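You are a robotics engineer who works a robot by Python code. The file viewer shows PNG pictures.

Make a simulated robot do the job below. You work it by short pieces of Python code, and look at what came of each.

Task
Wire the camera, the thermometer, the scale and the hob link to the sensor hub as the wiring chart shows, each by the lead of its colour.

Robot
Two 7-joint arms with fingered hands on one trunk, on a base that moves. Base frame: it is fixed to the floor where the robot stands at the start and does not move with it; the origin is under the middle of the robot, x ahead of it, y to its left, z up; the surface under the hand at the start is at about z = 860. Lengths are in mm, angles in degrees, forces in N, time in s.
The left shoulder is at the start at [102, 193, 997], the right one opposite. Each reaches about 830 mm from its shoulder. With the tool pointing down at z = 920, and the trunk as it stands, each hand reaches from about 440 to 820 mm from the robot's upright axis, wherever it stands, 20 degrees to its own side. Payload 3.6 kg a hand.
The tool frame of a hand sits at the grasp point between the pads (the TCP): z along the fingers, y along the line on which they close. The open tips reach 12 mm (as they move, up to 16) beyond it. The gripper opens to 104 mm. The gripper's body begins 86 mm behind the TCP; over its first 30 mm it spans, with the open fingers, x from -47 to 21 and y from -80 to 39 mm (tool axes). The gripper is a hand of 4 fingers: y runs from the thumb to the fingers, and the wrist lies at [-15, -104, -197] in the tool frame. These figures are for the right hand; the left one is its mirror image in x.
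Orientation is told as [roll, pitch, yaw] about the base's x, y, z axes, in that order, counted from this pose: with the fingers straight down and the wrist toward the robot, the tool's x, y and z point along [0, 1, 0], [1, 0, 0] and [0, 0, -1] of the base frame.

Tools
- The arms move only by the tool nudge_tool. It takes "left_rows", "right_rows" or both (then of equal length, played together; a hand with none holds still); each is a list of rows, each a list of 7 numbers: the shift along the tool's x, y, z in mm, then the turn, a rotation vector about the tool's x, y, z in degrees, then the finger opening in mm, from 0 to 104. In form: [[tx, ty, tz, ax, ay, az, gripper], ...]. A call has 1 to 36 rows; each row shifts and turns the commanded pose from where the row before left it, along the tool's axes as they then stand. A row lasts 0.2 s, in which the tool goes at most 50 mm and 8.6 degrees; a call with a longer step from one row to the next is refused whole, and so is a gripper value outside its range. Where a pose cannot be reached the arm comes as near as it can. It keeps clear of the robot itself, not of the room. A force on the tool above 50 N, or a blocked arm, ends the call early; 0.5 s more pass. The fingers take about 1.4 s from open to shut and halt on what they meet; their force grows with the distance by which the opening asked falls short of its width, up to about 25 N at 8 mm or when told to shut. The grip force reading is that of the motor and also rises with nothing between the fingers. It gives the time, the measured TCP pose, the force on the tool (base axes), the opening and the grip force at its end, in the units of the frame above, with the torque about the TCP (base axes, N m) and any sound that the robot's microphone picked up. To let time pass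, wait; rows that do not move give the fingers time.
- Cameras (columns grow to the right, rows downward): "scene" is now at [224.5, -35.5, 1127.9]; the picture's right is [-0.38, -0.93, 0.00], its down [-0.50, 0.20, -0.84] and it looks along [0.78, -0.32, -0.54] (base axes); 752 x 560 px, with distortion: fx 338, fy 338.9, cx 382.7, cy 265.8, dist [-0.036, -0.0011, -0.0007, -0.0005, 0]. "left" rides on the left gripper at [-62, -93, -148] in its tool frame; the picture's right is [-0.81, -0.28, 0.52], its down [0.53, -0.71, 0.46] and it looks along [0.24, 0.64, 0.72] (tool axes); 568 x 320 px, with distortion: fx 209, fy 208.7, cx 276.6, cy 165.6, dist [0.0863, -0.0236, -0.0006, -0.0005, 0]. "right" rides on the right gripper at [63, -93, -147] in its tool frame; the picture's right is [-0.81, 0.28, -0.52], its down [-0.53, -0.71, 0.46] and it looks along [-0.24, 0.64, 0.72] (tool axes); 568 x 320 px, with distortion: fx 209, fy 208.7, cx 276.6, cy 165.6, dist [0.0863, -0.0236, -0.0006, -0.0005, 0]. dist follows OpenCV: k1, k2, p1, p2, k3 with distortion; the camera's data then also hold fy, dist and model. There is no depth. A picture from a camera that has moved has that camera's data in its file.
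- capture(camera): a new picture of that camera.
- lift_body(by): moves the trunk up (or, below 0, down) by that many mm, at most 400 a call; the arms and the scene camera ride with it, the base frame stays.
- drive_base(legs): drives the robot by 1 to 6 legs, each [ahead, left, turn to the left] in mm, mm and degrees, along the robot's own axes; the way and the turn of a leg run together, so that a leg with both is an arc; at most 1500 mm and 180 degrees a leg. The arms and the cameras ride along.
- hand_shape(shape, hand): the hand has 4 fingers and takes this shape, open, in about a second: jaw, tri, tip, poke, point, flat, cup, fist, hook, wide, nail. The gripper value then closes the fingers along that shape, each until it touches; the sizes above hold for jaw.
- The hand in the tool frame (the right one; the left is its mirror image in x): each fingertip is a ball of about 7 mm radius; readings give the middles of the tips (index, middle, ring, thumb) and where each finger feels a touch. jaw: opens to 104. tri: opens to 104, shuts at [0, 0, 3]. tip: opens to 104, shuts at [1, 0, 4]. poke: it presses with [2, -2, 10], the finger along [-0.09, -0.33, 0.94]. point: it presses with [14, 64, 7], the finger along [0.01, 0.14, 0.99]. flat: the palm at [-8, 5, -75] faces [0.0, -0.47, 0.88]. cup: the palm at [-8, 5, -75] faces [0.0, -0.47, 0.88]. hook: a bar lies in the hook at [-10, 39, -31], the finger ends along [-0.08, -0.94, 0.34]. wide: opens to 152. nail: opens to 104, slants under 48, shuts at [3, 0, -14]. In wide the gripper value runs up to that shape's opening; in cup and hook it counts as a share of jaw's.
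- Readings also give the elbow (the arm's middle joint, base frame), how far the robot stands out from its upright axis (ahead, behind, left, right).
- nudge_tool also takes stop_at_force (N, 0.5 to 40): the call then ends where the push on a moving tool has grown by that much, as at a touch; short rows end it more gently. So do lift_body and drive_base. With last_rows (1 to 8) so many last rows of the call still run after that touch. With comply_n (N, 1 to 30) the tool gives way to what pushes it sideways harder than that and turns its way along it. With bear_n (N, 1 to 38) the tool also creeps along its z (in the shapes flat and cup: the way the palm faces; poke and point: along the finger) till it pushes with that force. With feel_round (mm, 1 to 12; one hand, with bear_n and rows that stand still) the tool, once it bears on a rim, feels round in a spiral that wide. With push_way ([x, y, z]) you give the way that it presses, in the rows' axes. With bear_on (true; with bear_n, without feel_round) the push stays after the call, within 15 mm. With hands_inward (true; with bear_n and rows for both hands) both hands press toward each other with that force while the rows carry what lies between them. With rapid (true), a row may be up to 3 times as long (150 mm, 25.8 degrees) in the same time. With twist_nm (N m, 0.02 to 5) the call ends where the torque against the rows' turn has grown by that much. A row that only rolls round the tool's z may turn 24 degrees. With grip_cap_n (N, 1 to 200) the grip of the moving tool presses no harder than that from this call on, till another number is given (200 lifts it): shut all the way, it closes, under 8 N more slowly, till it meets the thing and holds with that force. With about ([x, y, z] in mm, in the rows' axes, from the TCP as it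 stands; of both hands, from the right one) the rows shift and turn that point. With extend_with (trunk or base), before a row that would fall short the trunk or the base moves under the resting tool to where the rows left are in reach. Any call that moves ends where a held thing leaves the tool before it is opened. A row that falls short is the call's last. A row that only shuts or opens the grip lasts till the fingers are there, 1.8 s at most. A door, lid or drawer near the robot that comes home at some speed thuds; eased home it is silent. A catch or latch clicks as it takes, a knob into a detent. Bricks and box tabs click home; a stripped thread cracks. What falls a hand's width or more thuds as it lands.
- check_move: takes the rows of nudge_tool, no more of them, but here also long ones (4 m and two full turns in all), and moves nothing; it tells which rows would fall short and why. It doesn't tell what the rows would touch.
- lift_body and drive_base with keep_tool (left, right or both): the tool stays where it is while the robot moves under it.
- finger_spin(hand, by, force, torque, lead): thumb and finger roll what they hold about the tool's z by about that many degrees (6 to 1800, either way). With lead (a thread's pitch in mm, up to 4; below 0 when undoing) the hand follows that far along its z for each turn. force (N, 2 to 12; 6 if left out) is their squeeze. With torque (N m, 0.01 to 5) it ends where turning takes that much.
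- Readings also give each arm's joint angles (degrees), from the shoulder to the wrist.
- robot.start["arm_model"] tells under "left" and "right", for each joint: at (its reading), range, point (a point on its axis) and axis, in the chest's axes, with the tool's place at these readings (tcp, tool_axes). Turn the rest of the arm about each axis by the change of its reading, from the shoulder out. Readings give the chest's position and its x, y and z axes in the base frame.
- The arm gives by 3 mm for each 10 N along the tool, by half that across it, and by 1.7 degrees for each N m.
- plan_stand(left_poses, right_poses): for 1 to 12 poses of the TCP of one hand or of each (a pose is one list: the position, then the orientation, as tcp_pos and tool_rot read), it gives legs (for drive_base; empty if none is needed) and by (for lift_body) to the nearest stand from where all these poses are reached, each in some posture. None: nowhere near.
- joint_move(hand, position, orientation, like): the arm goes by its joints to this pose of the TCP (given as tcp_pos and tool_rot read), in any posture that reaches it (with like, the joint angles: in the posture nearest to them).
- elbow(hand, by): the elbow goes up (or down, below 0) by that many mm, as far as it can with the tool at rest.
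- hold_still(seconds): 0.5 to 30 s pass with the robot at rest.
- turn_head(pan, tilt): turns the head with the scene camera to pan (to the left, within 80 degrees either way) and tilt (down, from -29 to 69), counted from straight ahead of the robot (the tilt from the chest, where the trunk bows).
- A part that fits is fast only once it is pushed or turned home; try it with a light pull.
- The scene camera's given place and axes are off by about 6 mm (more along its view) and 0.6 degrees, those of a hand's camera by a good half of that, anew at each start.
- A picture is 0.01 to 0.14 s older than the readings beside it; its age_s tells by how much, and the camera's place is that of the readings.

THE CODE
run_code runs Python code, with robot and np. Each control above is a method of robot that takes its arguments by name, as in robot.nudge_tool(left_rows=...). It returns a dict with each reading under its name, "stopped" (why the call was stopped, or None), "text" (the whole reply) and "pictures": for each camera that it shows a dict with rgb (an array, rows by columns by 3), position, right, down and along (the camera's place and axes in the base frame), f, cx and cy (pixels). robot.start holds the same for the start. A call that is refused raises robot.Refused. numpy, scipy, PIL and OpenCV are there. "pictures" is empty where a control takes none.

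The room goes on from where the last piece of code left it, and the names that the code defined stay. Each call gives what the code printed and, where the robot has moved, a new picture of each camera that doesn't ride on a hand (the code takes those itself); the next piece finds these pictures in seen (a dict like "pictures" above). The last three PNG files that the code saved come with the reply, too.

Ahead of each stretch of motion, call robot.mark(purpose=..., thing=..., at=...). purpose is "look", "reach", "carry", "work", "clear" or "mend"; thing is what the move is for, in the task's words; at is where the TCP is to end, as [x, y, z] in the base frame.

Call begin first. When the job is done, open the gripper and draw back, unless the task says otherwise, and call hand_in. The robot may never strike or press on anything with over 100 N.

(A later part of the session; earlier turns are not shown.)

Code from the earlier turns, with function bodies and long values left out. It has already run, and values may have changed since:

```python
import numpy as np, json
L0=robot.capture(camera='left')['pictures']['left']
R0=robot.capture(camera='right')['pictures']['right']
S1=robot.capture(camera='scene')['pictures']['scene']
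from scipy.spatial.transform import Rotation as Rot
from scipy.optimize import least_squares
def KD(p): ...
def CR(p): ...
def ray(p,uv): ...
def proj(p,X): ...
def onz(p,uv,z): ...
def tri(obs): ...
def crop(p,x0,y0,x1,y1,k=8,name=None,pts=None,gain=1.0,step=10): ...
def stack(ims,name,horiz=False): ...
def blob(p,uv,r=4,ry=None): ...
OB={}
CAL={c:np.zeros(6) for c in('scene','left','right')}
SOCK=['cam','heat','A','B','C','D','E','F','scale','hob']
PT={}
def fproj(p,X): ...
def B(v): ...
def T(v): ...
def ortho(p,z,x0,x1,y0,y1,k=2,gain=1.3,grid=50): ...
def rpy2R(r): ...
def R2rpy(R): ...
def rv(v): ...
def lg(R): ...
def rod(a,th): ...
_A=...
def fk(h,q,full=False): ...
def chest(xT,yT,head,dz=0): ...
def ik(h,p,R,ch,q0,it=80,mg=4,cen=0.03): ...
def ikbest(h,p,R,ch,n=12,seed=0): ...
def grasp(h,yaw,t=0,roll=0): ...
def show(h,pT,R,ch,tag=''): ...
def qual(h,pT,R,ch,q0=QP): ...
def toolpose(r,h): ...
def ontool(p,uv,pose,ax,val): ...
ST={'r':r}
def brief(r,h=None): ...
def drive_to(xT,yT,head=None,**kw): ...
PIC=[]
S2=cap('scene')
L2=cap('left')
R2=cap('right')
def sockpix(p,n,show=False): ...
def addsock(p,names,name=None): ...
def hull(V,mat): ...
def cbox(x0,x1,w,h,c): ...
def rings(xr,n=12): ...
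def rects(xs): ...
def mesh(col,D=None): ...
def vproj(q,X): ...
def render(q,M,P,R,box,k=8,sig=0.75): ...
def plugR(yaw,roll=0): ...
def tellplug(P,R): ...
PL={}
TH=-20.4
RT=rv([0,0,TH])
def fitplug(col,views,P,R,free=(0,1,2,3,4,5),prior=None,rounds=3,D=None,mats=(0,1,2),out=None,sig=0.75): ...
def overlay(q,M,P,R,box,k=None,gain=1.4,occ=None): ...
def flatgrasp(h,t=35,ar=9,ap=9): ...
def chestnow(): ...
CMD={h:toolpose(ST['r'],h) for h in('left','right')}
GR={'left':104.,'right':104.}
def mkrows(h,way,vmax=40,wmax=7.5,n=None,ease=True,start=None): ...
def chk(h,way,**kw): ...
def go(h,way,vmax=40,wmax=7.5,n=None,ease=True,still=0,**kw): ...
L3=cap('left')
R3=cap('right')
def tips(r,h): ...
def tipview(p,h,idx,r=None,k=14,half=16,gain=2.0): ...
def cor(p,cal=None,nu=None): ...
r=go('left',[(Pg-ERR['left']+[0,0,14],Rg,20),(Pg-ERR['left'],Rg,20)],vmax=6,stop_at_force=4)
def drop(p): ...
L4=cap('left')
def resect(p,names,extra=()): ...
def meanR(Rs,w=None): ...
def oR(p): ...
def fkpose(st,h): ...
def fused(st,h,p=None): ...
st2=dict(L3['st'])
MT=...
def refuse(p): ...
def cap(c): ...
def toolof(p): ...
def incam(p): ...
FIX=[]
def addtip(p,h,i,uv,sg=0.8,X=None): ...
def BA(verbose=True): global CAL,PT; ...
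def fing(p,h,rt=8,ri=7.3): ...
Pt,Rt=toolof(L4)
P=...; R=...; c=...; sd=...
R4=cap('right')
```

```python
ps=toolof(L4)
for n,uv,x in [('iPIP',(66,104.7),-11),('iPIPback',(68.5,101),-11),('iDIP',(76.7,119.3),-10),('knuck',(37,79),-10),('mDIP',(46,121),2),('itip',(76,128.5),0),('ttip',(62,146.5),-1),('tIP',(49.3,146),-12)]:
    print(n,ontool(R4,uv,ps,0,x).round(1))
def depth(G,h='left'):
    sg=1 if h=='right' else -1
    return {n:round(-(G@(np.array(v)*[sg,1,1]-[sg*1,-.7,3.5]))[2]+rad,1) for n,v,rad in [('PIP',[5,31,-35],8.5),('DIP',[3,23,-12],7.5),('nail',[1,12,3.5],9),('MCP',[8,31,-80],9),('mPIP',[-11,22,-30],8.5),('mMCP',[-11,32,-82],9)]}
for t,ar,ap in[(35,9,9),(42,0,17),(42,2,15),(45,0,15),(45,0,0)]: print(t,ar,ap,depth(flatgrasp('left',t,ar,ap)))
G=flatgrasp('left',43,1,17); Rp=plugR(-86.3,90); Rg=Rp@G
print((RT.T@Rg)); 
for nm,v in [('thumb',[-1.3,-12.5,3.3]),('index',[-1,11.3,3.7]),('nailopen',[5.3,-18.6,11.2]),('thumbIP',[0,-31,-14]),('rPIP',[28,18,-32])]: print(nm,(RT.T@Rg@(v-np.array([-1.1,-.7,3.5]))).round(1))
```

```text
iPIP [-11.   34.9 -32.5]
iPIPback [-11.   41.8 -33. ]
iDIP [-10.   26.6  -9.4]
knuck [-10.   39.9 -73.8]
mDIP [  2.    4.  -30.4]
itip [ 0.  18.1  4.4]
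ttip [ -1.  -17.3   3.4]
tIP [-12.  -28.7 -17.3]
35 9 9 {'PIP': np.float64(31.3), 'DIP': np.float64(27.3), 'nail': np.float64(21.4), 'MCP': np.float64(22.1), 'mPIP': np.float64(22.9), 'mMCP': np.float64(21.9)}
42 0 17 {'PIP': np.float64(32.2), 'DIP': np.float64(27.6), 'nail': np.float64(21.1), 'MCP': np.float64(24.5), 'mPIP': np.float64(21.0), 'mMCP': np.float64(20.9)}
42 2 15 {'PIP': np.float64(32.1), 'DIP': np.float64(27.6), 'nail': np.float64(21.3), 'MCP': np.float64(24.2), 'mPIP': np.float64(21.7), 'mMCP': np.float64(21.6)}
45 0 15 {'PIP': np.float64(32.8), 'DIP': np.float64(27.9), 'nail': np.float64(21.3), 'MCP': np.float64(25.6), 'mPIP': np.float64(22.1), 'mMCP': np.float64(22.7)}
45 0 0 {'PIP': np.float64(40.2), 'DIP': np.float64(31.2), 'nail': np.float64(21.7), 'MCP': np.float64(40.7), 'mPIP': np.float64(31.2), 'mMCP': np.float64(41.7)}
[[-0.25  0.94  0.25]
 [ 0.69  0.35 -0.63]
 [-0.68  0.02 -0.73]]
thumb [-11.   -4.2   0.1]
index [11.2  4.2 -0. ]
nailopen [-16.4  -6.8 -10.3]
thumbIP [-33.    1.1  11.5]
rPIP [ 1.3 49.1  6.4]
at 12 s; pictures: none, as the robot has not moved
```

```python
G=flatgrasp('left',43,3,16); Rg=Rp@G; mid=np.array([-1.1,-.7,3.5])
Pc=B([601.5,-228.4,871.6])-Rp[:,0]*0.5; Pg=Pc-Rg@mid
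def setcmd(h,pose): CMD[h]=(np.array(pose[0]),np.array(pose[1]))
setcmd('left',toolof(L4))
chk('left',[(Pg,Rg,20)],wmax=4)
robot.mark(purpose='reach',thing='blue lead (hub end)',at=Pg.tolist())
r=go('left',[(Pg,Rg,20)],wmax=4)
L5=cap('left'); print('fused',T(fused(r,'left',L5)[0]-Pg))
overlay(cor(L5),mesh('blue'),B([601.5,-228.4,867.8]),Rp,(235,165,325,260),k=8).save('a.png')
R5=cap('right'); crop(R5,0,60,160,200,7,'d.png',gain=1.3)
```

```text
4 rows: every row is in reach
left fingertips at the last pose, as now bent (base frame): [[502.0, -423.0, 871.0], [480.0, -381.0, 901.0], [478.0, -364.0, 897.0], [467.0, -423.0, 871.0]]
t 13.7 stopped None
left T [ 599.  -223.6  874.8] rpy [-43.1, -2.4, -0.6] F [ 0.1 -0.4  0.8] M [-0.04  0.02 -0.02] w 18.8 g 0.0
   q [118.3, 9.7, -81.1, 124.7, 29.0, -98.9, 137.3] elbow [536. 144. 949.] tips [[0.4, 16.0, 4.1], [8.5, -4.0, -47.3], [24.6, -6.6, -55.8], [0.2, -19.0, 4.5]]
  > left_touch: [-, -, -, [6.5, -20.9, 11.4]]
  > left joints allow a turn about the tool's z of: [360.0, -50.0]
   rows 4 err [-1.94  1.07  1.36] [-0.3   0.53  0.1 ]
fused [-0.6   0.85  0.7 ]
at 14 s; pictures: scene, a.png, d.png
```

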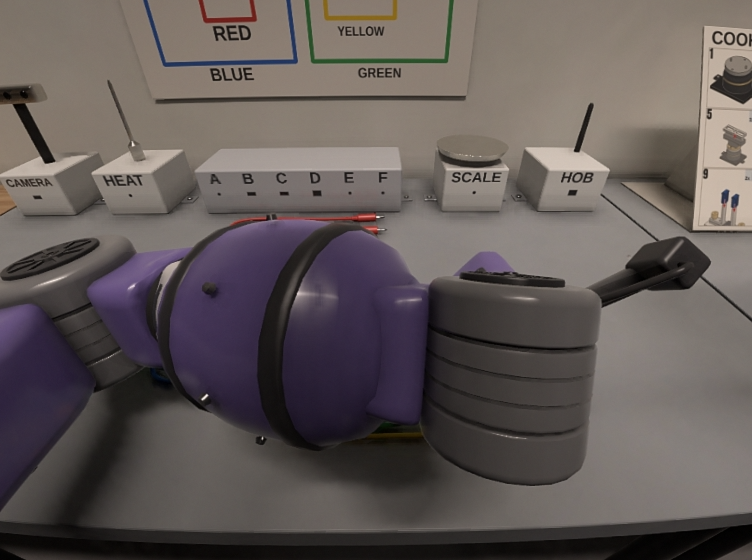

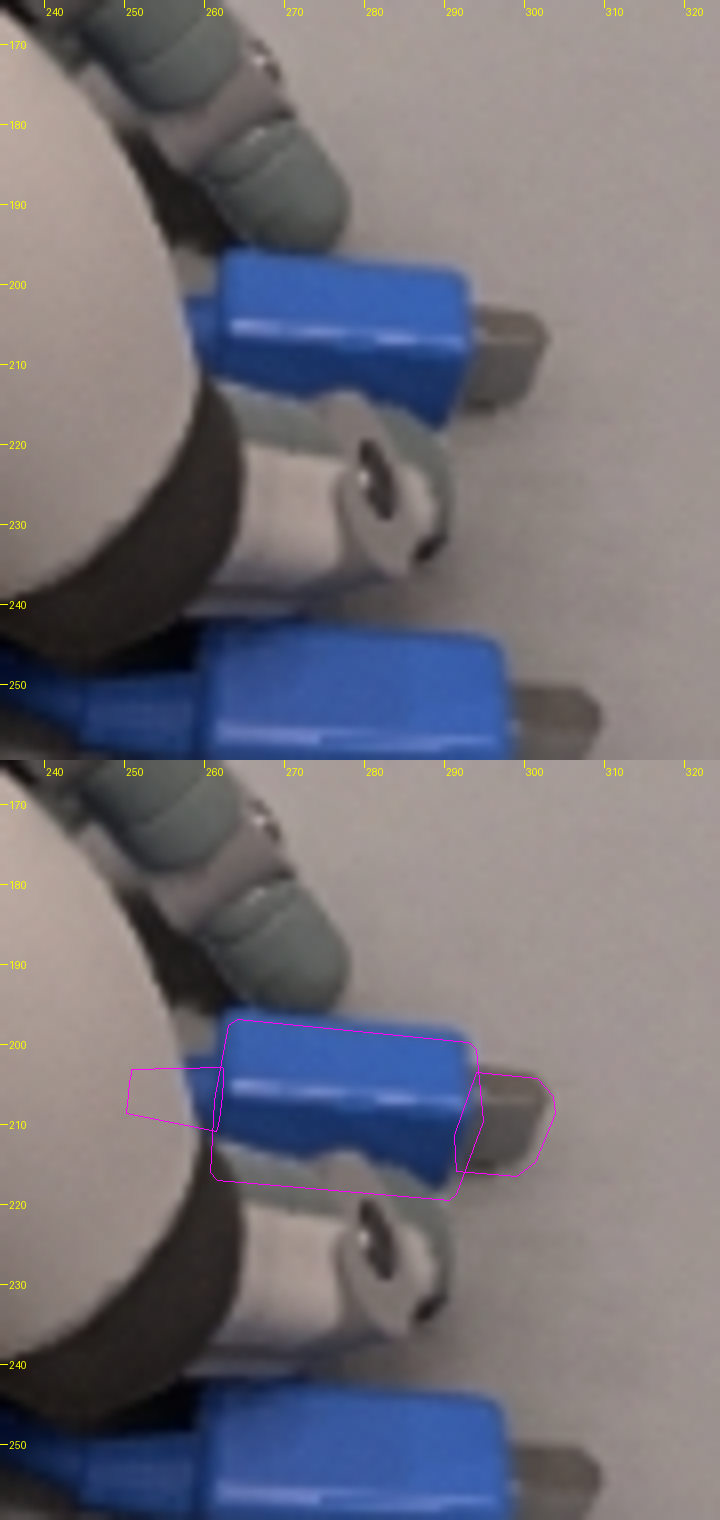

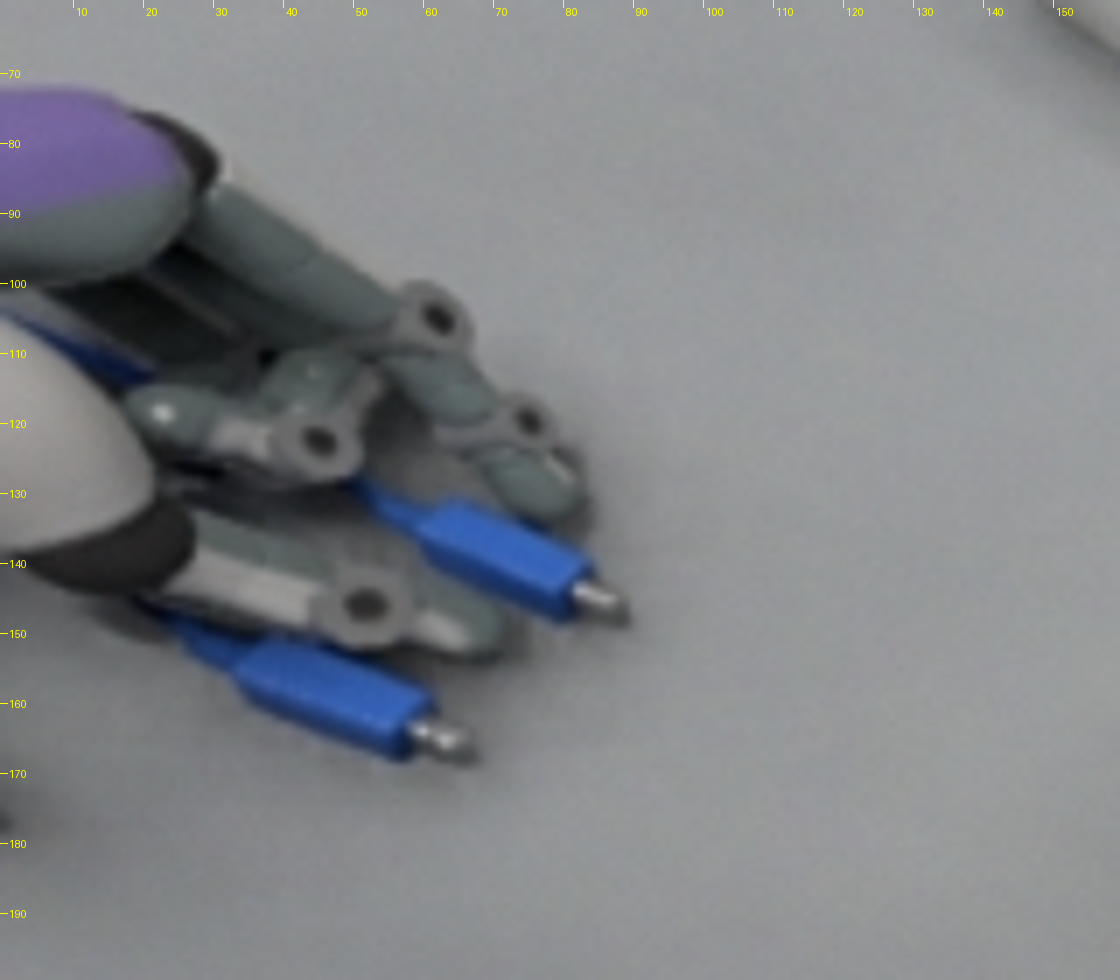

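```python
i1=addsock(L5,['B','C','D','E','F','scale','hob']); s=BA(0)
Pt,Rt=toolof(L5); print('true tool - target',T(Pt-Pg))
P,R,c,sd=fitplug('blue',[(L5,fing(L5,'left'))],B([601.5,-228.4,867.8]),Rp,free=(0,2,4)); print('b1',tellplug(P,R),c,sd)
print('index',T(Pt+Rt@[-0.5,16.3,3.7]),'thumb',T(Pt+Rt@[-.7,-18.5,3.5]))
dx=(T(P)[0]+601.5)/2-T(Pt+Rt@mid)[0]; print('dx',dx)
Pn=CMD['left'][0]+B([dx,0,0.3])
robot.mark(purpose='reach',thing='blue lead (hub end)',at=Pg.tolist())
rows,end,_=mkrows('left',[(Pn,Rg,20)],n=1); rows+=[[0,0,0,0,0,0,20],[0,0,0,0,0,0,0]]
r=robot.nudge_tool(left_rows=rows,grip_cap_n=7); CMD['left']=end; GR['left']=0; brief(r,'left')
L6=cap('left'); R6=cap('right')
overlay(cor(L6),mesh('blue'),B([601.5,-228.4,867.8]),Rp,(235,165,325,260),k=8).save('a.png')
crop(R6,0,60,160,200,7,'d.png',gain=1.3)
```

```text
left B [51.9 25.2] [0.66 0.33]
  left C [90.  33.3] [0.71 0.28]
  left D [127.1  41.5] [0.74 0.23]
  left E [162.7  49.4] [0.75 0.16]
  left F [196.7  56.8] [0.75 0.1 ]
  left scale [284.8  74.9] [0.77 0.04]
  left hob [376.4  91.3] [ 0.69 -0.13]
true tool - target [-0.62  0.35  0.71]
b1 T [ 602.9 -227.8  867.8] roll 90.0 pitch(down) 0.0 yaw -88.2 247.0 [0.08 0.09 0.42]
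index [ 616.74 -221.5   872.5 ] thumb [ 584.02 -233.31  871.27]
dx 1.3723670613222794
t 15.5 stopped None
left T [ 602.7 -224.9  873.6] rpy [-43.0, -2.7, -0.6] F [-0.7 -0.2 -1.1] M [-0.03 -0.01  0.01] w 8.5 g 7.4
   q [118.3, 9.8, -81.1, 124.5, 28.9, -98.6, 137.0] elbow [535. 148. 950.] tips [[-2.0, 9.8, 3.9], [8.5, -3.8, -51.9], [25.4, -6.5, -60.2], [-0.2, -12.3, 2.3]]
  > left_mean force: [-0.13, 0.08, 0.06]
  > left_touch: [[-1.4, 5.4, 3.1], -, -, [-0.8, -6.7, 3.6]]
  > right_mean force: [0.12, -0.12, 0.05]
  > left joints allow a turn about the tool's z of: [360.0, -50.0]
at 15 s; pictures: scene, a.png, d.png
```

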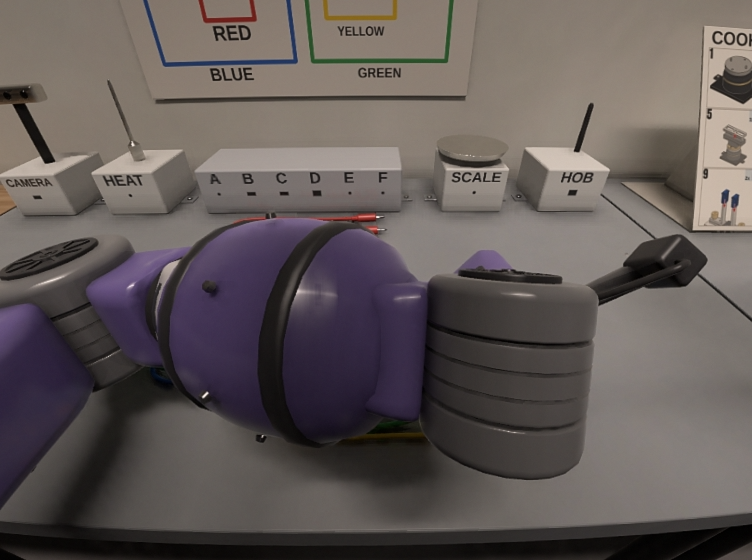

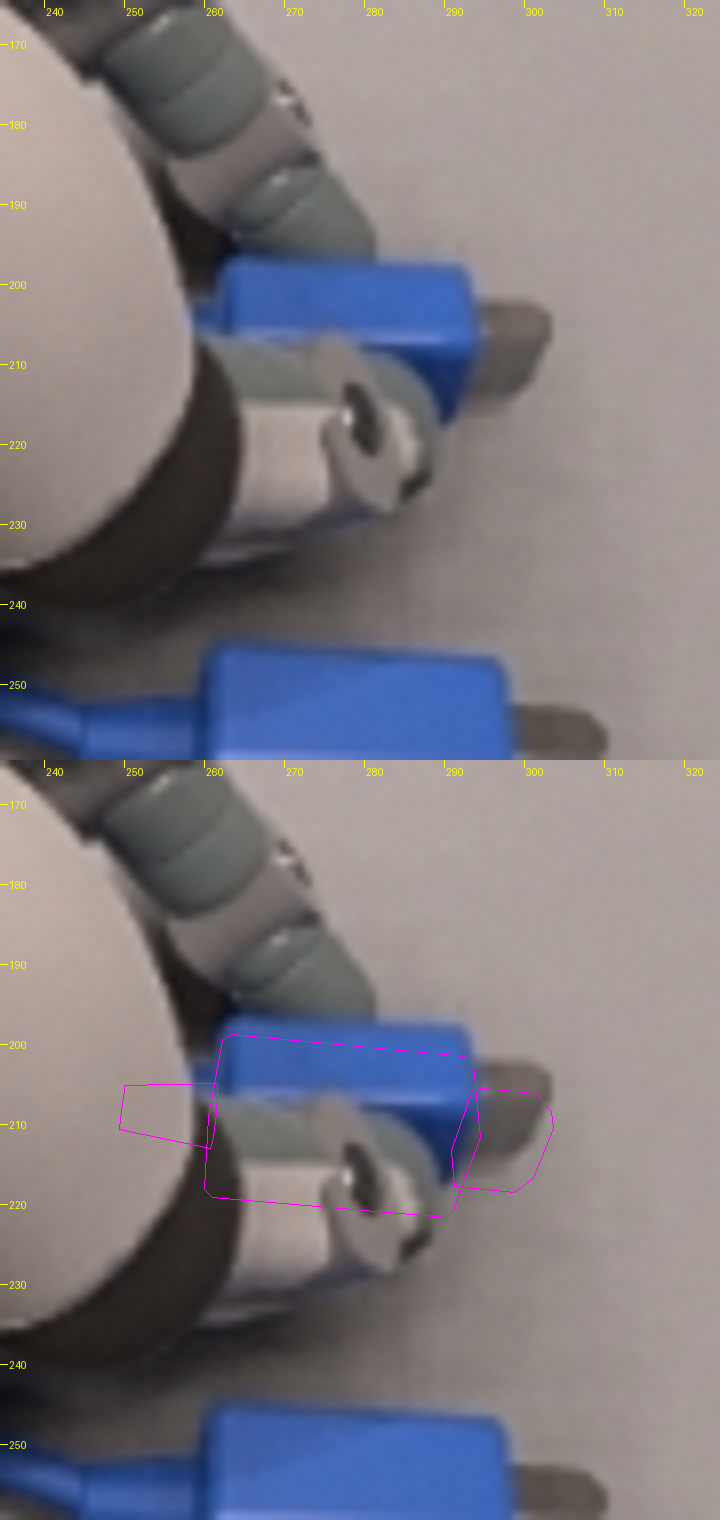

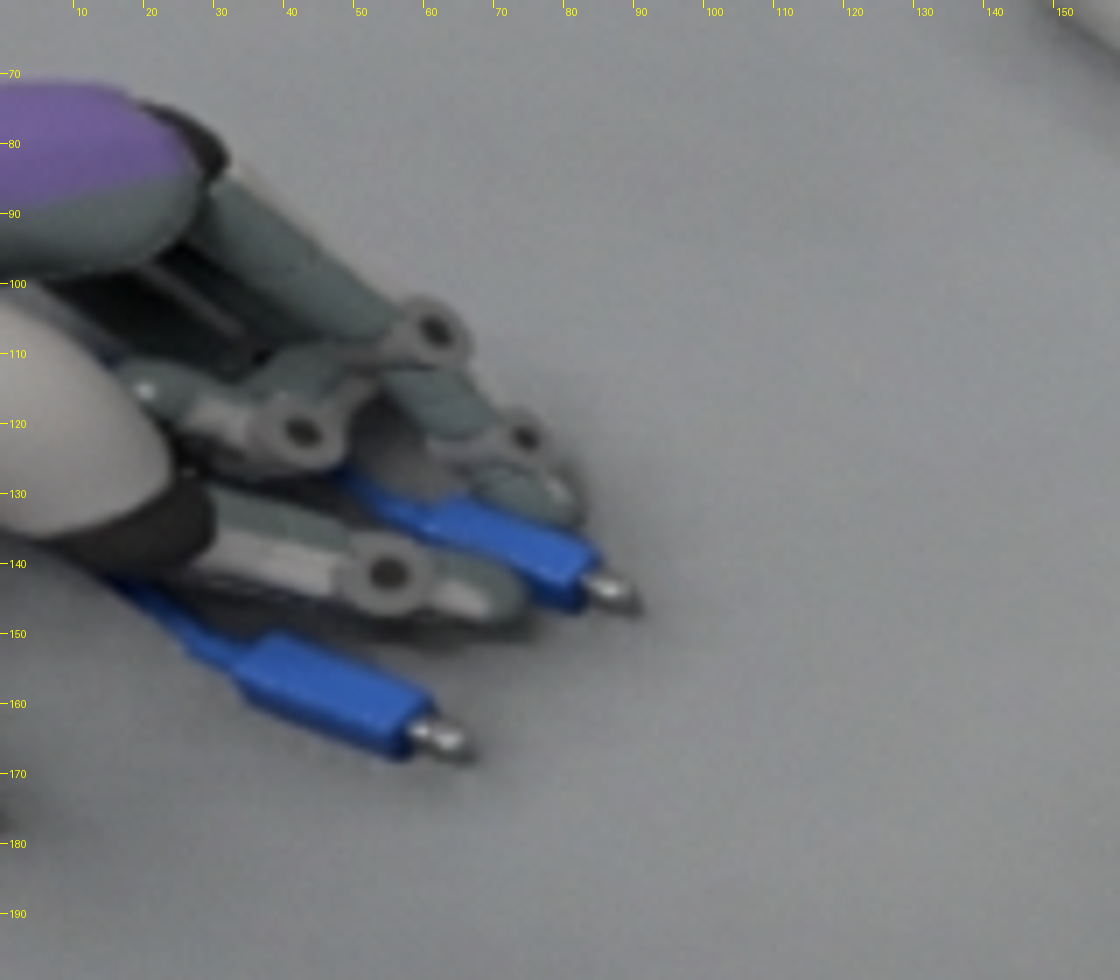

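```python
i1=addsock(L6,['B','C','D','E','F','scale','hob']); s=BA(0)
P,R,c,sd=fitplug('blue',[(L6,fing(L6,'left')),(R6,fing(R6,'left'))],B([603.5,-228.4,867.8]),plugR(-81,90),out='a.png'); print('b1',tellplug(P,R),c,sd)
Pt,Rt=toolof(L6)
HP,HR=Rt.T@(P-Pt),Rt.T@R      # plug in the tool frame
print('plug in tool',HP,'\n',HR.T); 
def depth2(HP,HR,h='left'):
    sg=1 if h=='right' else -1
    return {n:round(float(-(HR.T@(np.array(v)*[sg,1,1]-HP))[2]+rad),1) for n,v,rad in [('PIP',[5,29.5,-33],8),('DIP',[3,21.5,-11],7),('MCP',[8,31,-78],9),('mPIP',[-11,22,-30],8.5),('mMCP',[-11,32,-82],9)]}
print(depth2(HP,HR)); print('finger line in plug frame',HR.T@[0,1,0],'tips in plug',(np.array(r['left_fingertips'])-HP)@HR)
for n,uv,x in [('iPIP',(61.7,106.7),-11),('iDIP',(74.7,122),-10),('knuck',(31,80),-10)]: print(n,ontool(R6,uv,(Pt,Rt),0,x).round(1))
```

```text
left B [51.3 26.5] [-0.76  0.08]
  left C [89.4 34.5] [-0.53  0.05]
  left D [126.6  42.5] [-0.46  0.04]
  left E [162.3  50.4] [-0.4  -0.05]
  left F [196.5  57.8] [-0.4 -0.1]
  left scale [284.8  75.7] [-0.16 -0.21]
  left hob [376.8  91.8] [-0.07 -0.24]
b1 T [ 603.7 -228.   868.5] roll 90.2 pitch(down) 0.6 yaw -81.7 307.6 [0.08 0.24 0.19 0.98 0.59 0.78]
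plug in tool [ 0.89 -0.51  6.79] 
 [[-0.72 -0.2   0.67]
 [-0.69  0.04 -0.72]
 [ 0.12 -0.98 -0.17]]
{'PIP': 31.4, 'DIP': 26.0, 'MCP': 26.7, 'mPIP': 23.2, 'mMCP': 24.8}
finger line in plug frame [-0.2   0.04 -0.98] tips in plug [[ -1.92   4.51  -9.94]
 [-44.07  37.12  13.91]
 [-61.18  31.38  19.91]
 [  0.12   3.51  12.17]]
iPIP [-11.   29.3 -32.1]
iDIP [-10.   19.8  -8.8]
knuck [-10.   38.1 -72.8]
at 15 s; pictures: a.png
```

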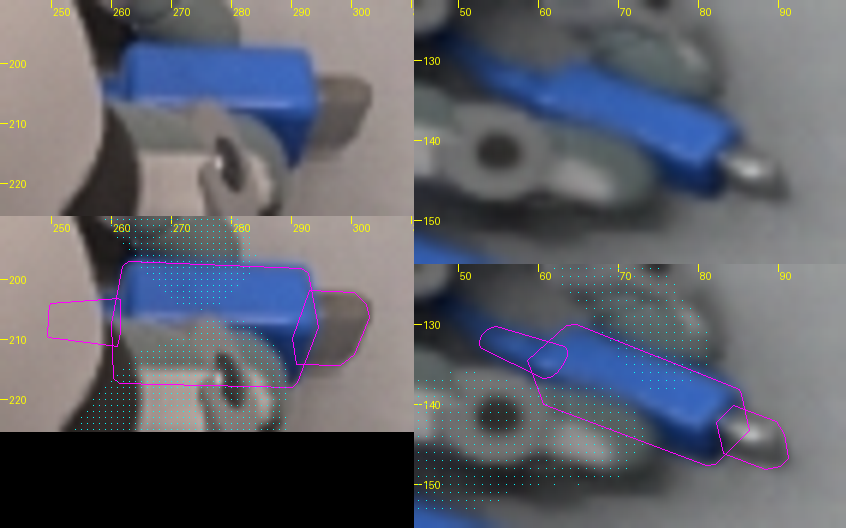

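```python
def toolfor(Pp,Rpl,HP,HR): Rt=Rpl@HR.T; return np.array(Pp)-Rt@HP,Rt
def pw(pT,yaw,roll,g=0,pitch=0): return (*toolfor(B(pT),RT@rv([0,0,yaw])@rv([0,pitch,0])@rv([roll,0,0]),HP,HR),g)
setcmd('left',toolof(L6))
C=T(PT['C'])
way=[pw([606,-224,892],-80,88),pw([660,-160,925],-58,62),pw([745,-20,925],-22,20),pw([C[0]-23-22,C[1],C[2]+10],0,0)]
rr=chk('left',way+[pw([C[0]-14,C[1],C[2]],0,0)])
q=np.array(r['left_joint angles'])
for w in way: q,ep,er,pts=ik('left',w[0],w[1],chestnow(),q,cen=0.0); print(q.round(),round(ep,1),T(pts[3]).round())
```

```text
21 rows: every row is in reach
left fingertips at the last pose, as now bent (base frame): [[816.0, -216.0, 887.0], [787.0, -171.0, 910.0], [770.0, -170.0, 917.0], [817.0, -218.0, 909.0]]
[ 120.    9.  -77.  124.   34. -101.  137.] 0.0 [539. 144. 959.]
[ 119.   13.  -59.  110.   55. -109.  144.] 0.0 [537. 165. 961.]
[ 105.   27.  -34.   97.   71. -104.  162.] 0.0 [501. 249. 907.]
[ 93.  30. -17.  90.  67. -94. 167.] 0.0 [469. 271. 860.]
at 15 s; pictures: scene
```

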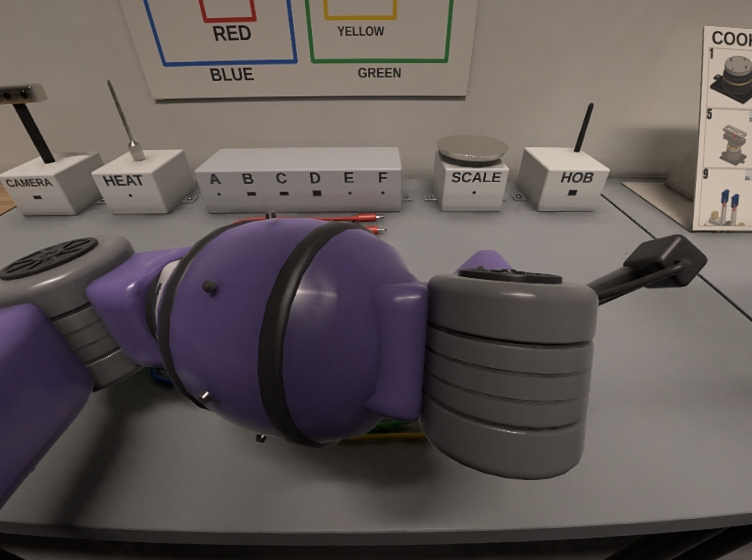

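```python
print({k:v for k,v in rr.items() if k not in('pictures',)})
def simrows(h,rows,q,ch,start,W=None):
    P,R=start; out=[]
    for rw in rows:
        P=P+R@np.array(rw[:3]); R=R@rv(rw[3:6]); q,ep,er,pts=ik(h,P,R,ch,q,it=14,cen=0,mg=1); out.append((q,ep,er,pts))
    return out
# replay the first approach on the model
Gold=flatgrasp('left',35,9,9); Rgo=plugR(-86.2,90)@Gold; st0=fkpose(st2,'left')
rows,_,_=mkrows('left',[(B([640,-130,1010]),st0[1]@rv(0.65*lg(st0[1].T@Rgo)),50),(fkpose(L3['st'],'left')[0],Rgo,24)],start=st0)
o=simrows('left',rows,np.array(robot.start['left_joint angles']),chestnow(),st0); print('model',o[-1][0].round(),T(o[-1][3][3]).round(),'real',L3['st']['left_joint angles'],T(L3['st']['left_elbow']).round())
for a,b in((L3,L4),(L4,L5)):
    q,ep,er,pts=ik('left',*fkpose(b['st'],'left'),chestnow(),a['st']['left_joint angles'],cen=0); print('model',q.round(1),T(pts[3]).round(),'real',b['st']['left_joint angles'],T(b['st']['left_elbow']).round())
def selfmotion(h,P,R,ch,q,steps=40,sgn=1):
    out=[]; q=np.array(q,float); prev=None
    for i in range(steps):
        x,Rx,pts,axs=fk(h,q,True); J=np.vstack([np.cross(axs,x-pts).T/200,axs.T]); n=np.linalg.svd(J)[2][-1]
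        if prev is None:
            z1=(ch[1]@fk(h,q+n,True)[2][3])[2]-(ch[1]@pts[3])[2]; n=n*np.sign(z1)*sgn
        elif n@prev<0: n=-n
        prev=n; q,ep,er,pts=ik(h,P,R,ch,q+5*n,it=12,cen=0,mg=0)
        if ep>.5: break
        out.append((q,pts[3][2]))
    return out
ch=chestnow(); q=np.array(r['left_joint angles'])
for w in [CMD['left']]+way+[pw([C[0]-14,C[1],C[2]],0,0)]:
    q,ep,er,pts=ik('left',w[0],w[1],ch,q,cen=0.0); print('pose',T(w[0]).round())
    for qq,z in selfmotion('left',w[0],w[1],ch,q,21)[::4]: print('   ',qq.round(),round(z))
```

```text
{'stopped': None, 'text': 'every row is in reach\nleft fingertips at the last pose, as now bent (base frame): [[816.0, -216.0, 887.0], [787.0, -171.0, 910.0], [770.0, -170.0, 917.0], [817.0, -218.0, 909.0]]', 'every row is in reach': '', 'left fingertips at the last pose, as now bent (base frame)': [[816.0, -216.0, 887.0], [787.0, -171.0, 910.0], [770.0, -170.0, 917.0], [817.0, -218.0, 909.0]]}
model [ 120.    8.  -75.  124.   32. -103.  122.] [539. 136. 958.] real [125.5, 9.0, -80.1, 123.9, 35.7, -99.3, 127.4] [542. 140. 991.]
model [123.1   9.3 -83.5 123.8  31.9 -97.6 128.6] [541. 143. 973.] real [123.3, 9.3, -83.6, 123.8, 32.0, -97.5, 128.8] [540. 142. 975.]
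model [118.9   9.8 -81.5 124.7  29.3 -98.6 137.8] [538. 146. 951.] real [118.3, 9.7, -81.1, 124.7, 29.0, -98.9, 137.3] [536. 144. 949.]
pose [ 603. -224.  874.]
    [121.  10. -83. 124.  31. -97. 140.] 962
    [133.  11. -92. 124.  37. -90. 150.] 1020
    [ 144.    9. -101.  124.   42.  -83.  159.] 1078
    [ 156.    6. -110.  124.   45.  -74.  169.] 1133
    [ 160.    4. -113.  124.   46.  -71.  172.] 1151
    [ 160.    4. -113.  124.   46.  -71.  172.] 1151
pose [ 605. -220.  898.]
    [123.  10. -79. 124.  36. -99. 139.] 973
    [134.  11. -88. 124.  42. -92. 149.] 1030
    [146.  11. -97. 124.  47. -83. 158.] 1087
    [ 157.    8. -106.  124.   51.  -74.  166.] 1142
    [ 166.    5. -113.  124.   53.  -66.  172.] 1178
    [ 166.    5. -113.  124.   53.  -66.  172.] 1178
pose [ 660. -155.  930.]
    [ 121.   14.  -61.  110.   57. -107.  146.] 972
    [131.  18. -72. 110.  65. -98. 151.] 1019
    [141.  20. -83. 110.  72. -88. 155.] 1067
    [151.  20. -94. 110.  79. -77. 158.] 1115
    [ 162.   19. -106.  110.   85.  -67.  159.] 1160
    [ 170.   16. -114.  110.   90.  -58.  160.] 1193
pose [743. -14. 927.]
    [ 107.   29.  -37.   97.   73. -102.  163.] 915
    [114.  35. -50.  97.  81. -93. 165.] 949
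    [122.  40. -63.  97.  88. -84. 166.] 985
    [132.  43. -77.  97.  95. -76. 166.] 1020
    [142.  44. -90.  97. 102. -68. 164.] 1055
    [ 152.   43. -104.   97.  109.  -61.  162.] 1090
pose [807.  83. 907.]
    [ 93.  32. -20.  90.  70. -92. 168.] 866
    [ 98.  40. -32.  90.  78. -83. 170.] 894
    [105.  46. -46.  90.  86. -75. 171.] 925
    [114.  51. -60.  90.  93. -67. 171.] 956
    [123.  53. -74.  90. 100. -60. 170.] 986
    [133.  54. -89.  90. 107. -54. 169.] 1015
pose [838.  83. 897.]
    [ 97.  30. -22.  80.  68. -89. 162.] 875
    [101.  37. -35.  80.  78. -81. 165.] 900
    [108.  42. -48.  80.  87. -73. 166.] 929
    [115.  46. -63.  80.  95. -66. 166.] 959
    [124.  48. -77.  80. 103. -59. 165.] 988
    [133.  49. -91.  80. 111. -53. 162.] 1016
at 15 s; pictures: none, as the robot has not moved
```

```python
def simgo(h,way,q=None,ch=None,start=None,every=3,**kw):
    ch=ch or chestnow(); q=np.array(ST['r'][h+'_joint angles']) if q is None else q; start=start or CMD[h]
    rows,_,_=mkrows(h,way,start=start,**kw); o=simrows(h,rows,q,ch,start); rg=_A[h]['rg']
    if every:
        for i in list(range(0,len(o)-1,every))+[len(o)-1]: print('   ',i,o[i][0].round(),'err',round(o[i][1],1),round(o[i][2],1),'elb',T(o[i][3][3]).round(),'wristz',round(o[i][3][5][2]))
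    print('  min elbow z',round(min(a[3][3][2] for a in o)),'max err',round(max(a[1] for a in o),1),round(max(a[2] for a in o),1),'min margin',round(min(np.min(np.minimum(a[0]-rg[:,0],rg[:,1]-a[0])) for a in o),1),'end',o[-1][0].round())
    return o[-1][0]
def elbowto(h,q,z,pose=None,ch=None):
    ch=ch or chestnow(); pose=pose or CMD[h]; q,_,_,pts=ik(h,*pose,ch,q,cen=0,mg=0); sm=selfmotion(h,*pose,ch,q,30,1 if z>pts[3][2] else -1)
    return min(sm+[(q,pts[3][2])],key=lambda a:abs(a[1]-z))[0]
way=[pw([606,-224,892],-80,88),pw([670,-160,925],-58,62),pw([765,-20,925],-22,22),pw([C[0]-23-14,C[1],C[2]+9],0,0)]
for z in(1040,1080):
    print(z); qe=simgo('left',way+[pw([C[0]-14,C[1],C[2]],0,0)],elbowto('left',r['left_joint angles'],z))
print('j7 by stand')
for d in(70,100,125,150):
    row=[]
    for yr in(-50,50,150,250,330):
        ch=chest(d,0,TH); w=pw([C[0]-32,yr,C[2]],0,0)
        q,ep,er,pts=ik('left',w[0],w[1],ch,[120,48,-70,80,100,-62,165],cen=0,mg=0)
        if ep<1: q=elbowto('left',q,980,w[:2],ch)
        row.append(f'{q[6]:4.0f}/{q[3]:3.0f}/{ep:2.0f}')
    print(d,row)
```

```text
1040
    0 [137.  11. -91. 124.  43. -89. 151.] err 0.0 0.0 elb [ 537.  153. 1046.] wristz 1028
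    3 [138.  15. -84. 119.  55. -90. 152.] err 0.0 0.0 elb [ 533.  172. 1051.] wristz 1071
    6 [136.  19. -78. 108.  69. -91. 152.] err 0.0 0.0 elb [ 530.  197. 1044.] wristz 1107
    9 [132.  26. -73. 100.  78. -91. 155.] err 0.0 0.0 elb [ 521.  232. 1026.] wristz 1118
    12 [127.  34. -67.  94.  84. -86. 161.] err 0.0 0.0 elb [ 503.  275. 1002.] wristz 1110
    15 [120.  43. -62.  92.  90. -79. 167.] err 0.0 0.0 elb [474. 317. 976.] wristz 1085
    18 [119.  52. -68.  90.  97. -64. 171.] err 0.0 0.0 elb [443. 351. 975.] wristz 1048
    20 [119.  47. -68.  80.  98. -63. 166.] err 0.0 0.0 elb [461. 332. 970.] wristz 1034
  min elbow z 966 max err 0.0 0.0 min margin 1.1 end [119.  47. -68.  80.  98. -63. 166.]
1080
    0 [146.  11. -98. 124.  47. -82. 158.] err 0.0 0.0 elb [ 527.  150. 1090.] wristz 1028
    3 [147.  15. -92. 119.  60. -82. 157.] err 0.0 0.0 elb [ 522.  174. 1094.] wristz 1071
    6 [145.  20. -88. 108.  75. -83. 155.] err 0.0 0.0 elb [ 519.  202. 1086.] wristz 1107
    9 [141.  27. -84. 100.  85. -82. 156.] err 0.0 0.0 elb [ 512.  239. 1065.] wristz 1118
    12 [136.  36. -81.  94.  92. -78. 161.] err 0.0 0.0 elb [ 495.  284. 1038.] wristz 1110
    15 [130.  46. -77.  92.  97. -71. 166.] err 0.0 0.0 elb [ 467.  327. 1012.] wristz 1085
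    18 [124.  53. -74.  90. 100. -61. 170.] err 0.0 0.0 elb [441. 353. 989.] wristz 1048
    20 [123.  48. -74.  80. 101. -60. 165.] err 0.0 0.0 elb [459. 335. 983.] wristz 1034
  min elbow z 983 max err 0.0 0.0 min margin 1.7 end [123.  48. -74.  80. 101. -60. 165.]
j7 by stand
70 [' 172/ 66/ 0', ' 171/ 70/ 0', ' 158/ 67/ 0', ' 143/ 56/ 0', ' 127/ 35/ 0']
100 [' 172/ 77/ 0', ' 172/ 81/ 0', ' 164/ 78/ 0', ' 147/ 68/ 0', ' 134/ 53/ 0']
125 [' 172/ 85/ 0', ' 172/ 89/ 0', ' 168/ 86/ 0', ' 151/ 77/ 0', ' 138/ 63/ 0']
150 [' 172/ 92/ 0', ' 172/ 96/ 0', ' 172/ 94/ 0', ' 154/ 84/ 0', ' 140/ 72/ 0']
at 15 s; pictures: none, as the robot has not moved
```

```python
robot.mark(purpose='carry',thing='blue lead (hub end) to socket C',at=way[-1][0].tolist())
r=go('left',[pw([605,-226,893],-81.7,90)],vmax=12,grip_cap_n=20)
r=robot.elbow(hand='left',by=110); brief(r,'left')
rr=chk('left',way[1:]); simgo('left',way[1:],every=0)
L7=cap('left'); R7=cap('right')
Pt,Rt=toolof(L7)
P,R,c,sd=fitplug('blue',[(L7,fing(L7,'left')),(R7,fing(R7,'left'))],Pt+Rt@HP,Rt@HR,out='a.png'); print('b1',tellplug(P,R),c,sd)
HP,HR=Rt.T@(P-Pt),Rt.T@R; print(HP,HR.T@[0,1,0],depth2(HP,HR))
```

```text
t 16.5 stopped None
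left T [ 605.5 -222.7  898.5] rpy [-43.5, -2.4, -0.6] F [-0.4 -0.4  0.6] M [ 0.    0.   -0.02] w 6.8 g 20.0
   q [120.4, 10.0, -78.0, 124.4, 32.3, -99.3, 136.0] elbow [539. 147. 961.] tips [[-1.5, 9.3, 3.9], [8.3, -2.3, -58.3], [25.1, -4.8, -64.7], [-0.2, -10.8, 2.9]]
  > left_touch: [[-0.8, 5.0, 2.8], -, -, [-1.0, -7.3, 3.4]]
  > left joints allow a turn about the tool's z of: [360.0, -50.0]
   rows 3 err [ 1.61 -0.6  -0.05] [ 0.06  0.   -0.01]
t 17.8 stopped None
left T [ 603.  -222.9  898.3] rpy [-43.5, -2.5, -0.6] F [-0.4 -0.4  0.2] M [ 0.03 -0.02  0.02] w 6.8 g 19.9
   q [138.7, 11.2, -94.9, 124.3, 41.0, -86.2, 153.1] elbow [ 532.  152. 1061.] tips [[-1.5, 9.3, 3.9], [8.3, -2.3, -58.3], [25.1, -4.8, -64.7], [-0.2, -10.8, 2.9]]
  > left_touch: [[-1.0, 4.7, 2.6], -, -, [-1.2, -7.0, 2.4]]
20 rows: every row is in reach
left fingertips at the last pose, as now bent (base frame): [[793.0, -208.0, 897.0], [763.0, -156.0, 919.0], [746.0, -157.0, 925.0], [795.0, -210.0, 917.0]]
  min elbow z 969 max err 0.0 0.0 min margin 3.1 end [115.  50. -64.  86.  95. -64. 169.]
b1 T [ 605.  -226.5  891.6] roll 92.2 pitch(down) -0.4 yaw -80.2 302.0 [0.09 0.23 0.17 1.09 0.52 0.68]
[1.57 0.32 7.27] [-0.17  0.01 -0.98] {'PIP': 32.7, 'DIP': 26.2, 'MCP': 30.0, 'mPIP': 24.2, 'mMCP': 28.2}
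at 18 s; pictures: scene, a.png
```

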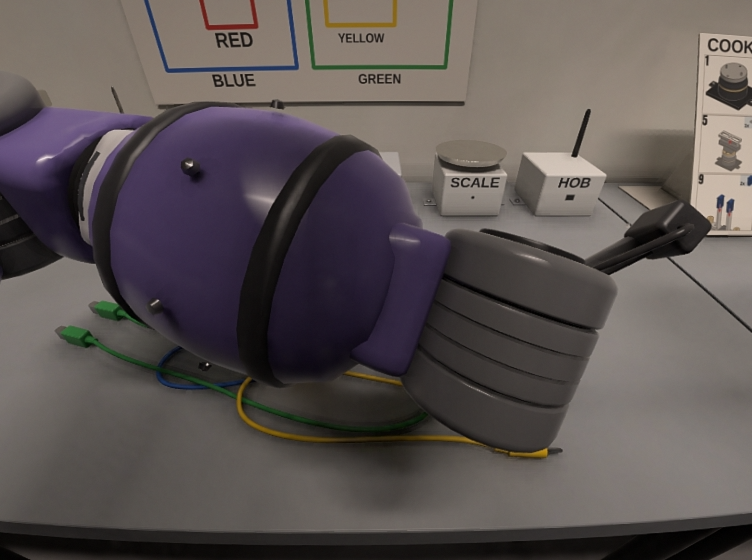

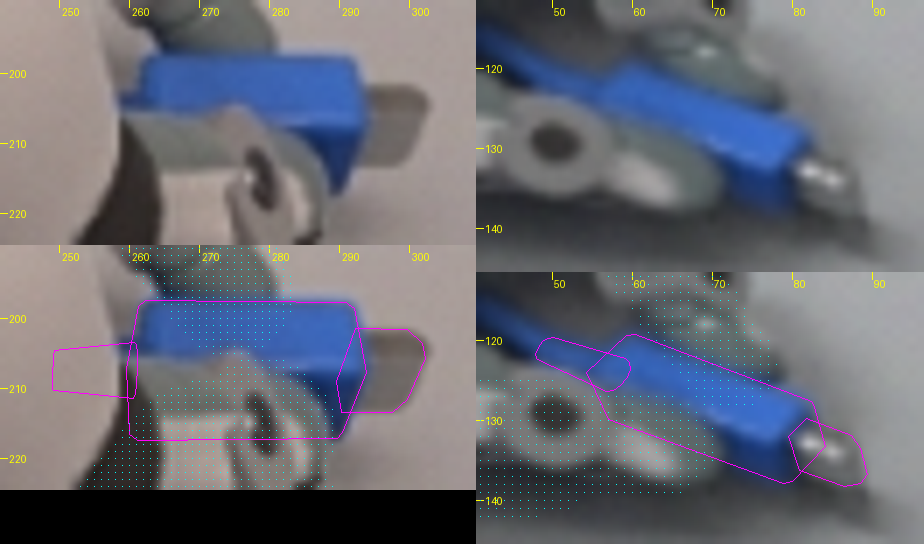

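```python
print(r['chest position'],r['chest axes'])
way=[pw([670,-160,925],-58,62),pw([765,-20,925],-22,22),pw([C[0]-23-14,C[1],C[2]+9],0,0)]
r=go('left',way,vmax=35)
L8=cap('left'); S8=cap('scene'); R8=cap('right')
crop(L8,0,0,568,320,2,'a.png',step=50,gain=1.3)
u=vproj(cor(S8),PT['C'])[0].astype(int); crop(S8,u[0]-90,u[1]-60,u[0]+50,u[1]+50,8,'b.png',gain=1.5)
```

```text
[170.6, -138.6, 1018.4] [[0.7406, -0.2809, -0.6104], [0.3546, 0.935, 0.0], [0.5707, -0.2164, 0.7921]]
t 22.4 stopped None
left T [815.5  82.8 907.3] rpy [46.2, 80.4, 158.6] F [-0.2 -0.7  0.1] M [0.04 0.01 0.01] w 6.8 g 20.2
   q [114.0, 51.1, -62.3, 87.9, 96.5, -62.1, 167.9] elbow [443. 349. 960.] tips [[-1.5, 9.3, 3.9], [8.3, -2.3, -58.3], [25.7, -4.4, -64.7], [-0.2, -10.8, 3.0]]
  > left_touch: [[-1.0, 5.1, 3.4], -, -, [-1.3, -7.0, 4.4]]
  > left joints allow a turn about the tool's z of: [140.0, -60.0]
   rows 20 err [ 0.14 -1.34  1.1 ] [-0.13 -0.38  0.15]
at 23 s; pictures: scene, a.png, b.png
```

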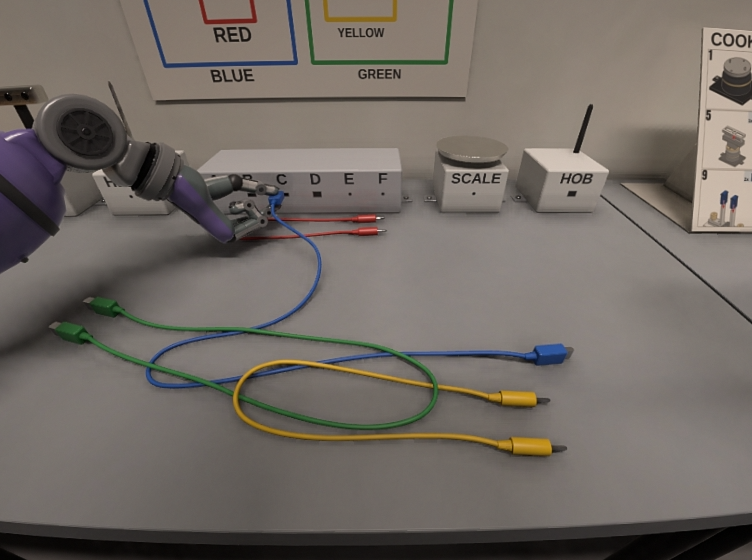

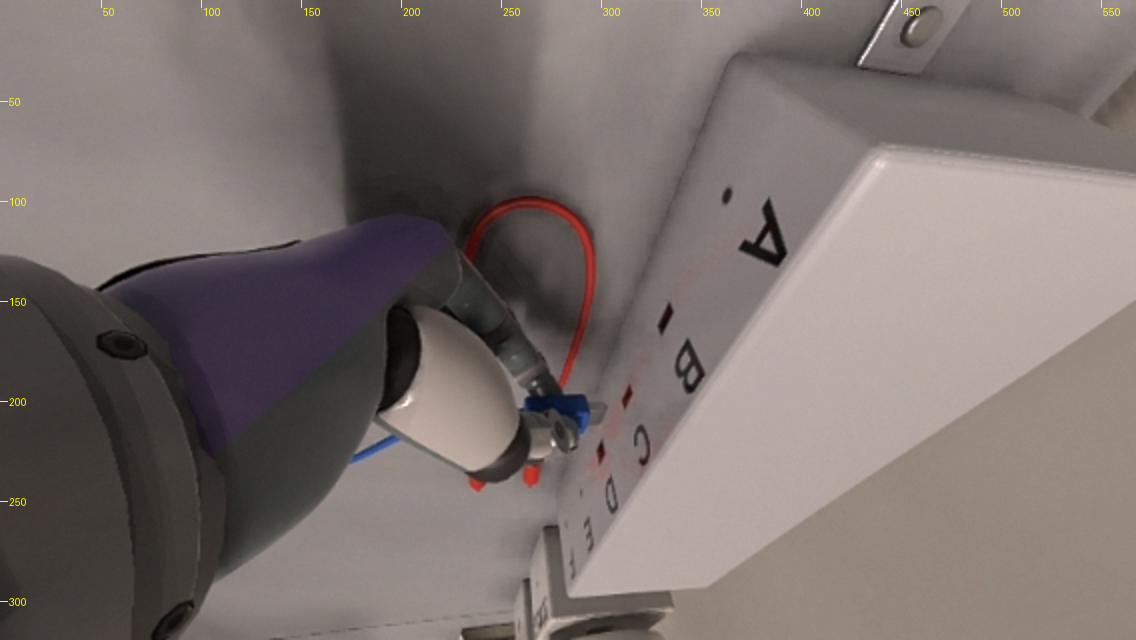

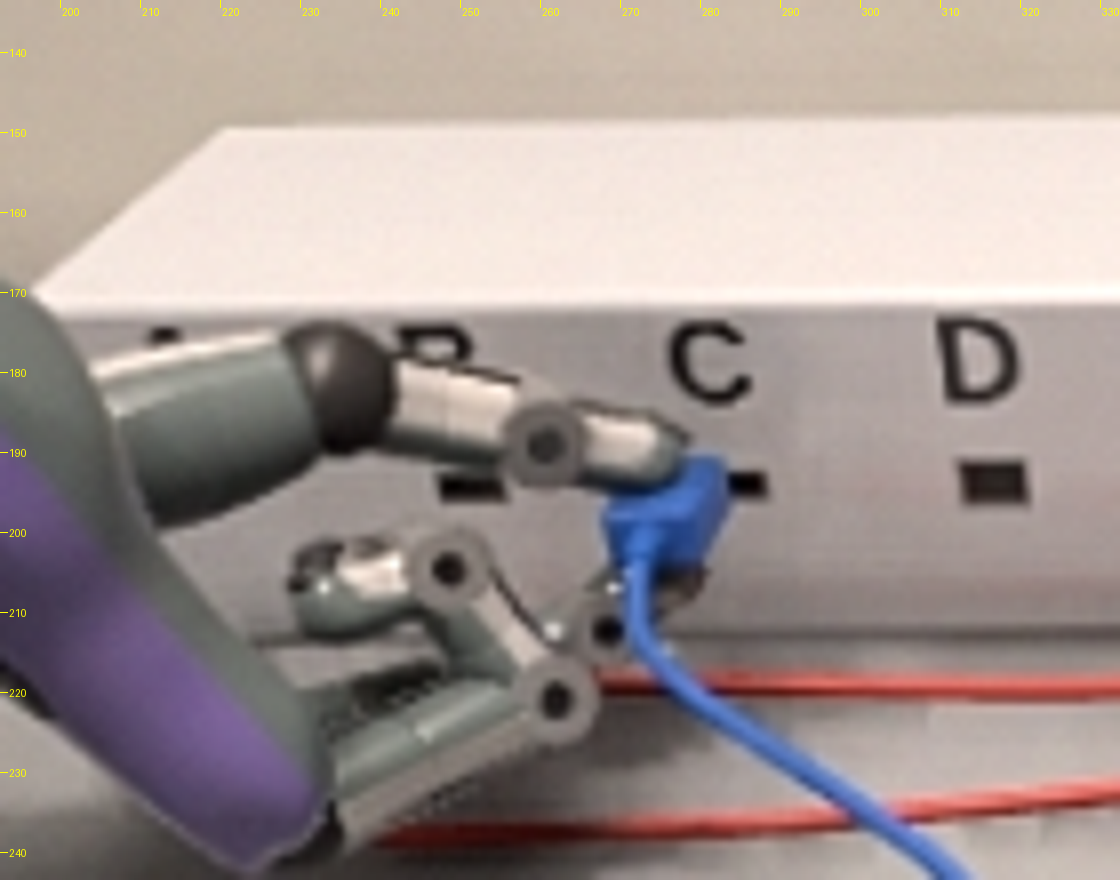

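```python
i1=addsock(L8,['A','B','C','D']); i2=addsock(S8,['D','E','F','scale','hob']); stack(i1+i2,'b.png',True); s=BA()
Pt,Rt=toolof(L8); print('tool',T(Pt),'cmd',T(CMD['left'][0]))
P,R,c,sd=fitplug('blue',[(L8,fing(L8,'left')),(S8,fing(S8,'left')[1:])],Pt+Rt@HP,Rt@HR,out='a.png'); print('b1',tellplug(P,R),c,sd)
print('tip',T(P+R@[23,0,0]),'socket',T(PT['C']))
HP,HR=Rt.T@(P-Pt),Rt.T@R; print(HP,HR.T@[0,1,0],depth2(HP,HR))
crop(L8,250,140,350,245,10,'c.png',gain=1.5)
```

```text
left A [363.   97.5] [-0.32  0.35]
  left B [332.2 159.1] [-0.13  0.39]
  left C [313.1 197.9] [-0.07  0.13]
  left D [300.  225.3] [0.03 0.19]
  scene D [316.7 193.9] [-0.1  -0.17]
  scene E [349.6 193.7] [-0.18 -0.31]
  scene F [382.4 193.5] [-0.21 -0.23]
  scene scale [473.4 193.2] [-0.22 -0.27]
  scene hob [571.5 193.3] [-0.18 -0.28]
scene [ 3.08  1.77  4.69 -0.26  0.14  0.19] sd [0.69 0.83 0.54 0.09 0.07 0.05]
left [ 3.9   0.83 -0.21  0.15 -0.12 -0.02] sd [0.3  0.4  0.39 0.07 0.04 0.04]
right [ 5.12 -2.14  2.2   0.08  0.18 -0.13] sd [0.71 0.79 1.04 0.11 0.1  0.07]
{'cam': [856.1, 486.2, 896.3], 'heat': [856.0, 326.3, 896.3], 'A': [856.0, 181.4, 896.3], 'B': [856.0, 129.5, 896.3], 'C': [856.0, 77.6, 896.3], 'D': [856.0, 25.6, 896.3], 'E': [855.9, -26.3, 896.3], 'F': [855.9, -78.3, 896.3], 'scale': [855.9, -223.1, 896.3], 'hob': [855.9, -383.0, 896.3]} sd C [0.44 0.31 0.41] cost 53.6 of 458
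tool [815.09  82.96 907.35] cmd [815.36  84.09 906.2 ]
b1 T [818.8  78.8 907.3] roll -2.5 pitch(down) 1.6 yaw 0.2 316.4 [0.13 0.18 0.14 1.37 0.56 0.67]
tip [841.76  78.82 906.62] socket [855.99  77.57 896.33]
[ 0.18 -0.54  5.56] [-0.14  0.05 -0.99] {'PIP': 33.2, 'DIP': 26.9, 'MCP': 30.1, 'mPIP': 25.5, 'mMCP': 29.2}
at 23 s; pictures: b.png, a.png, c.png
```

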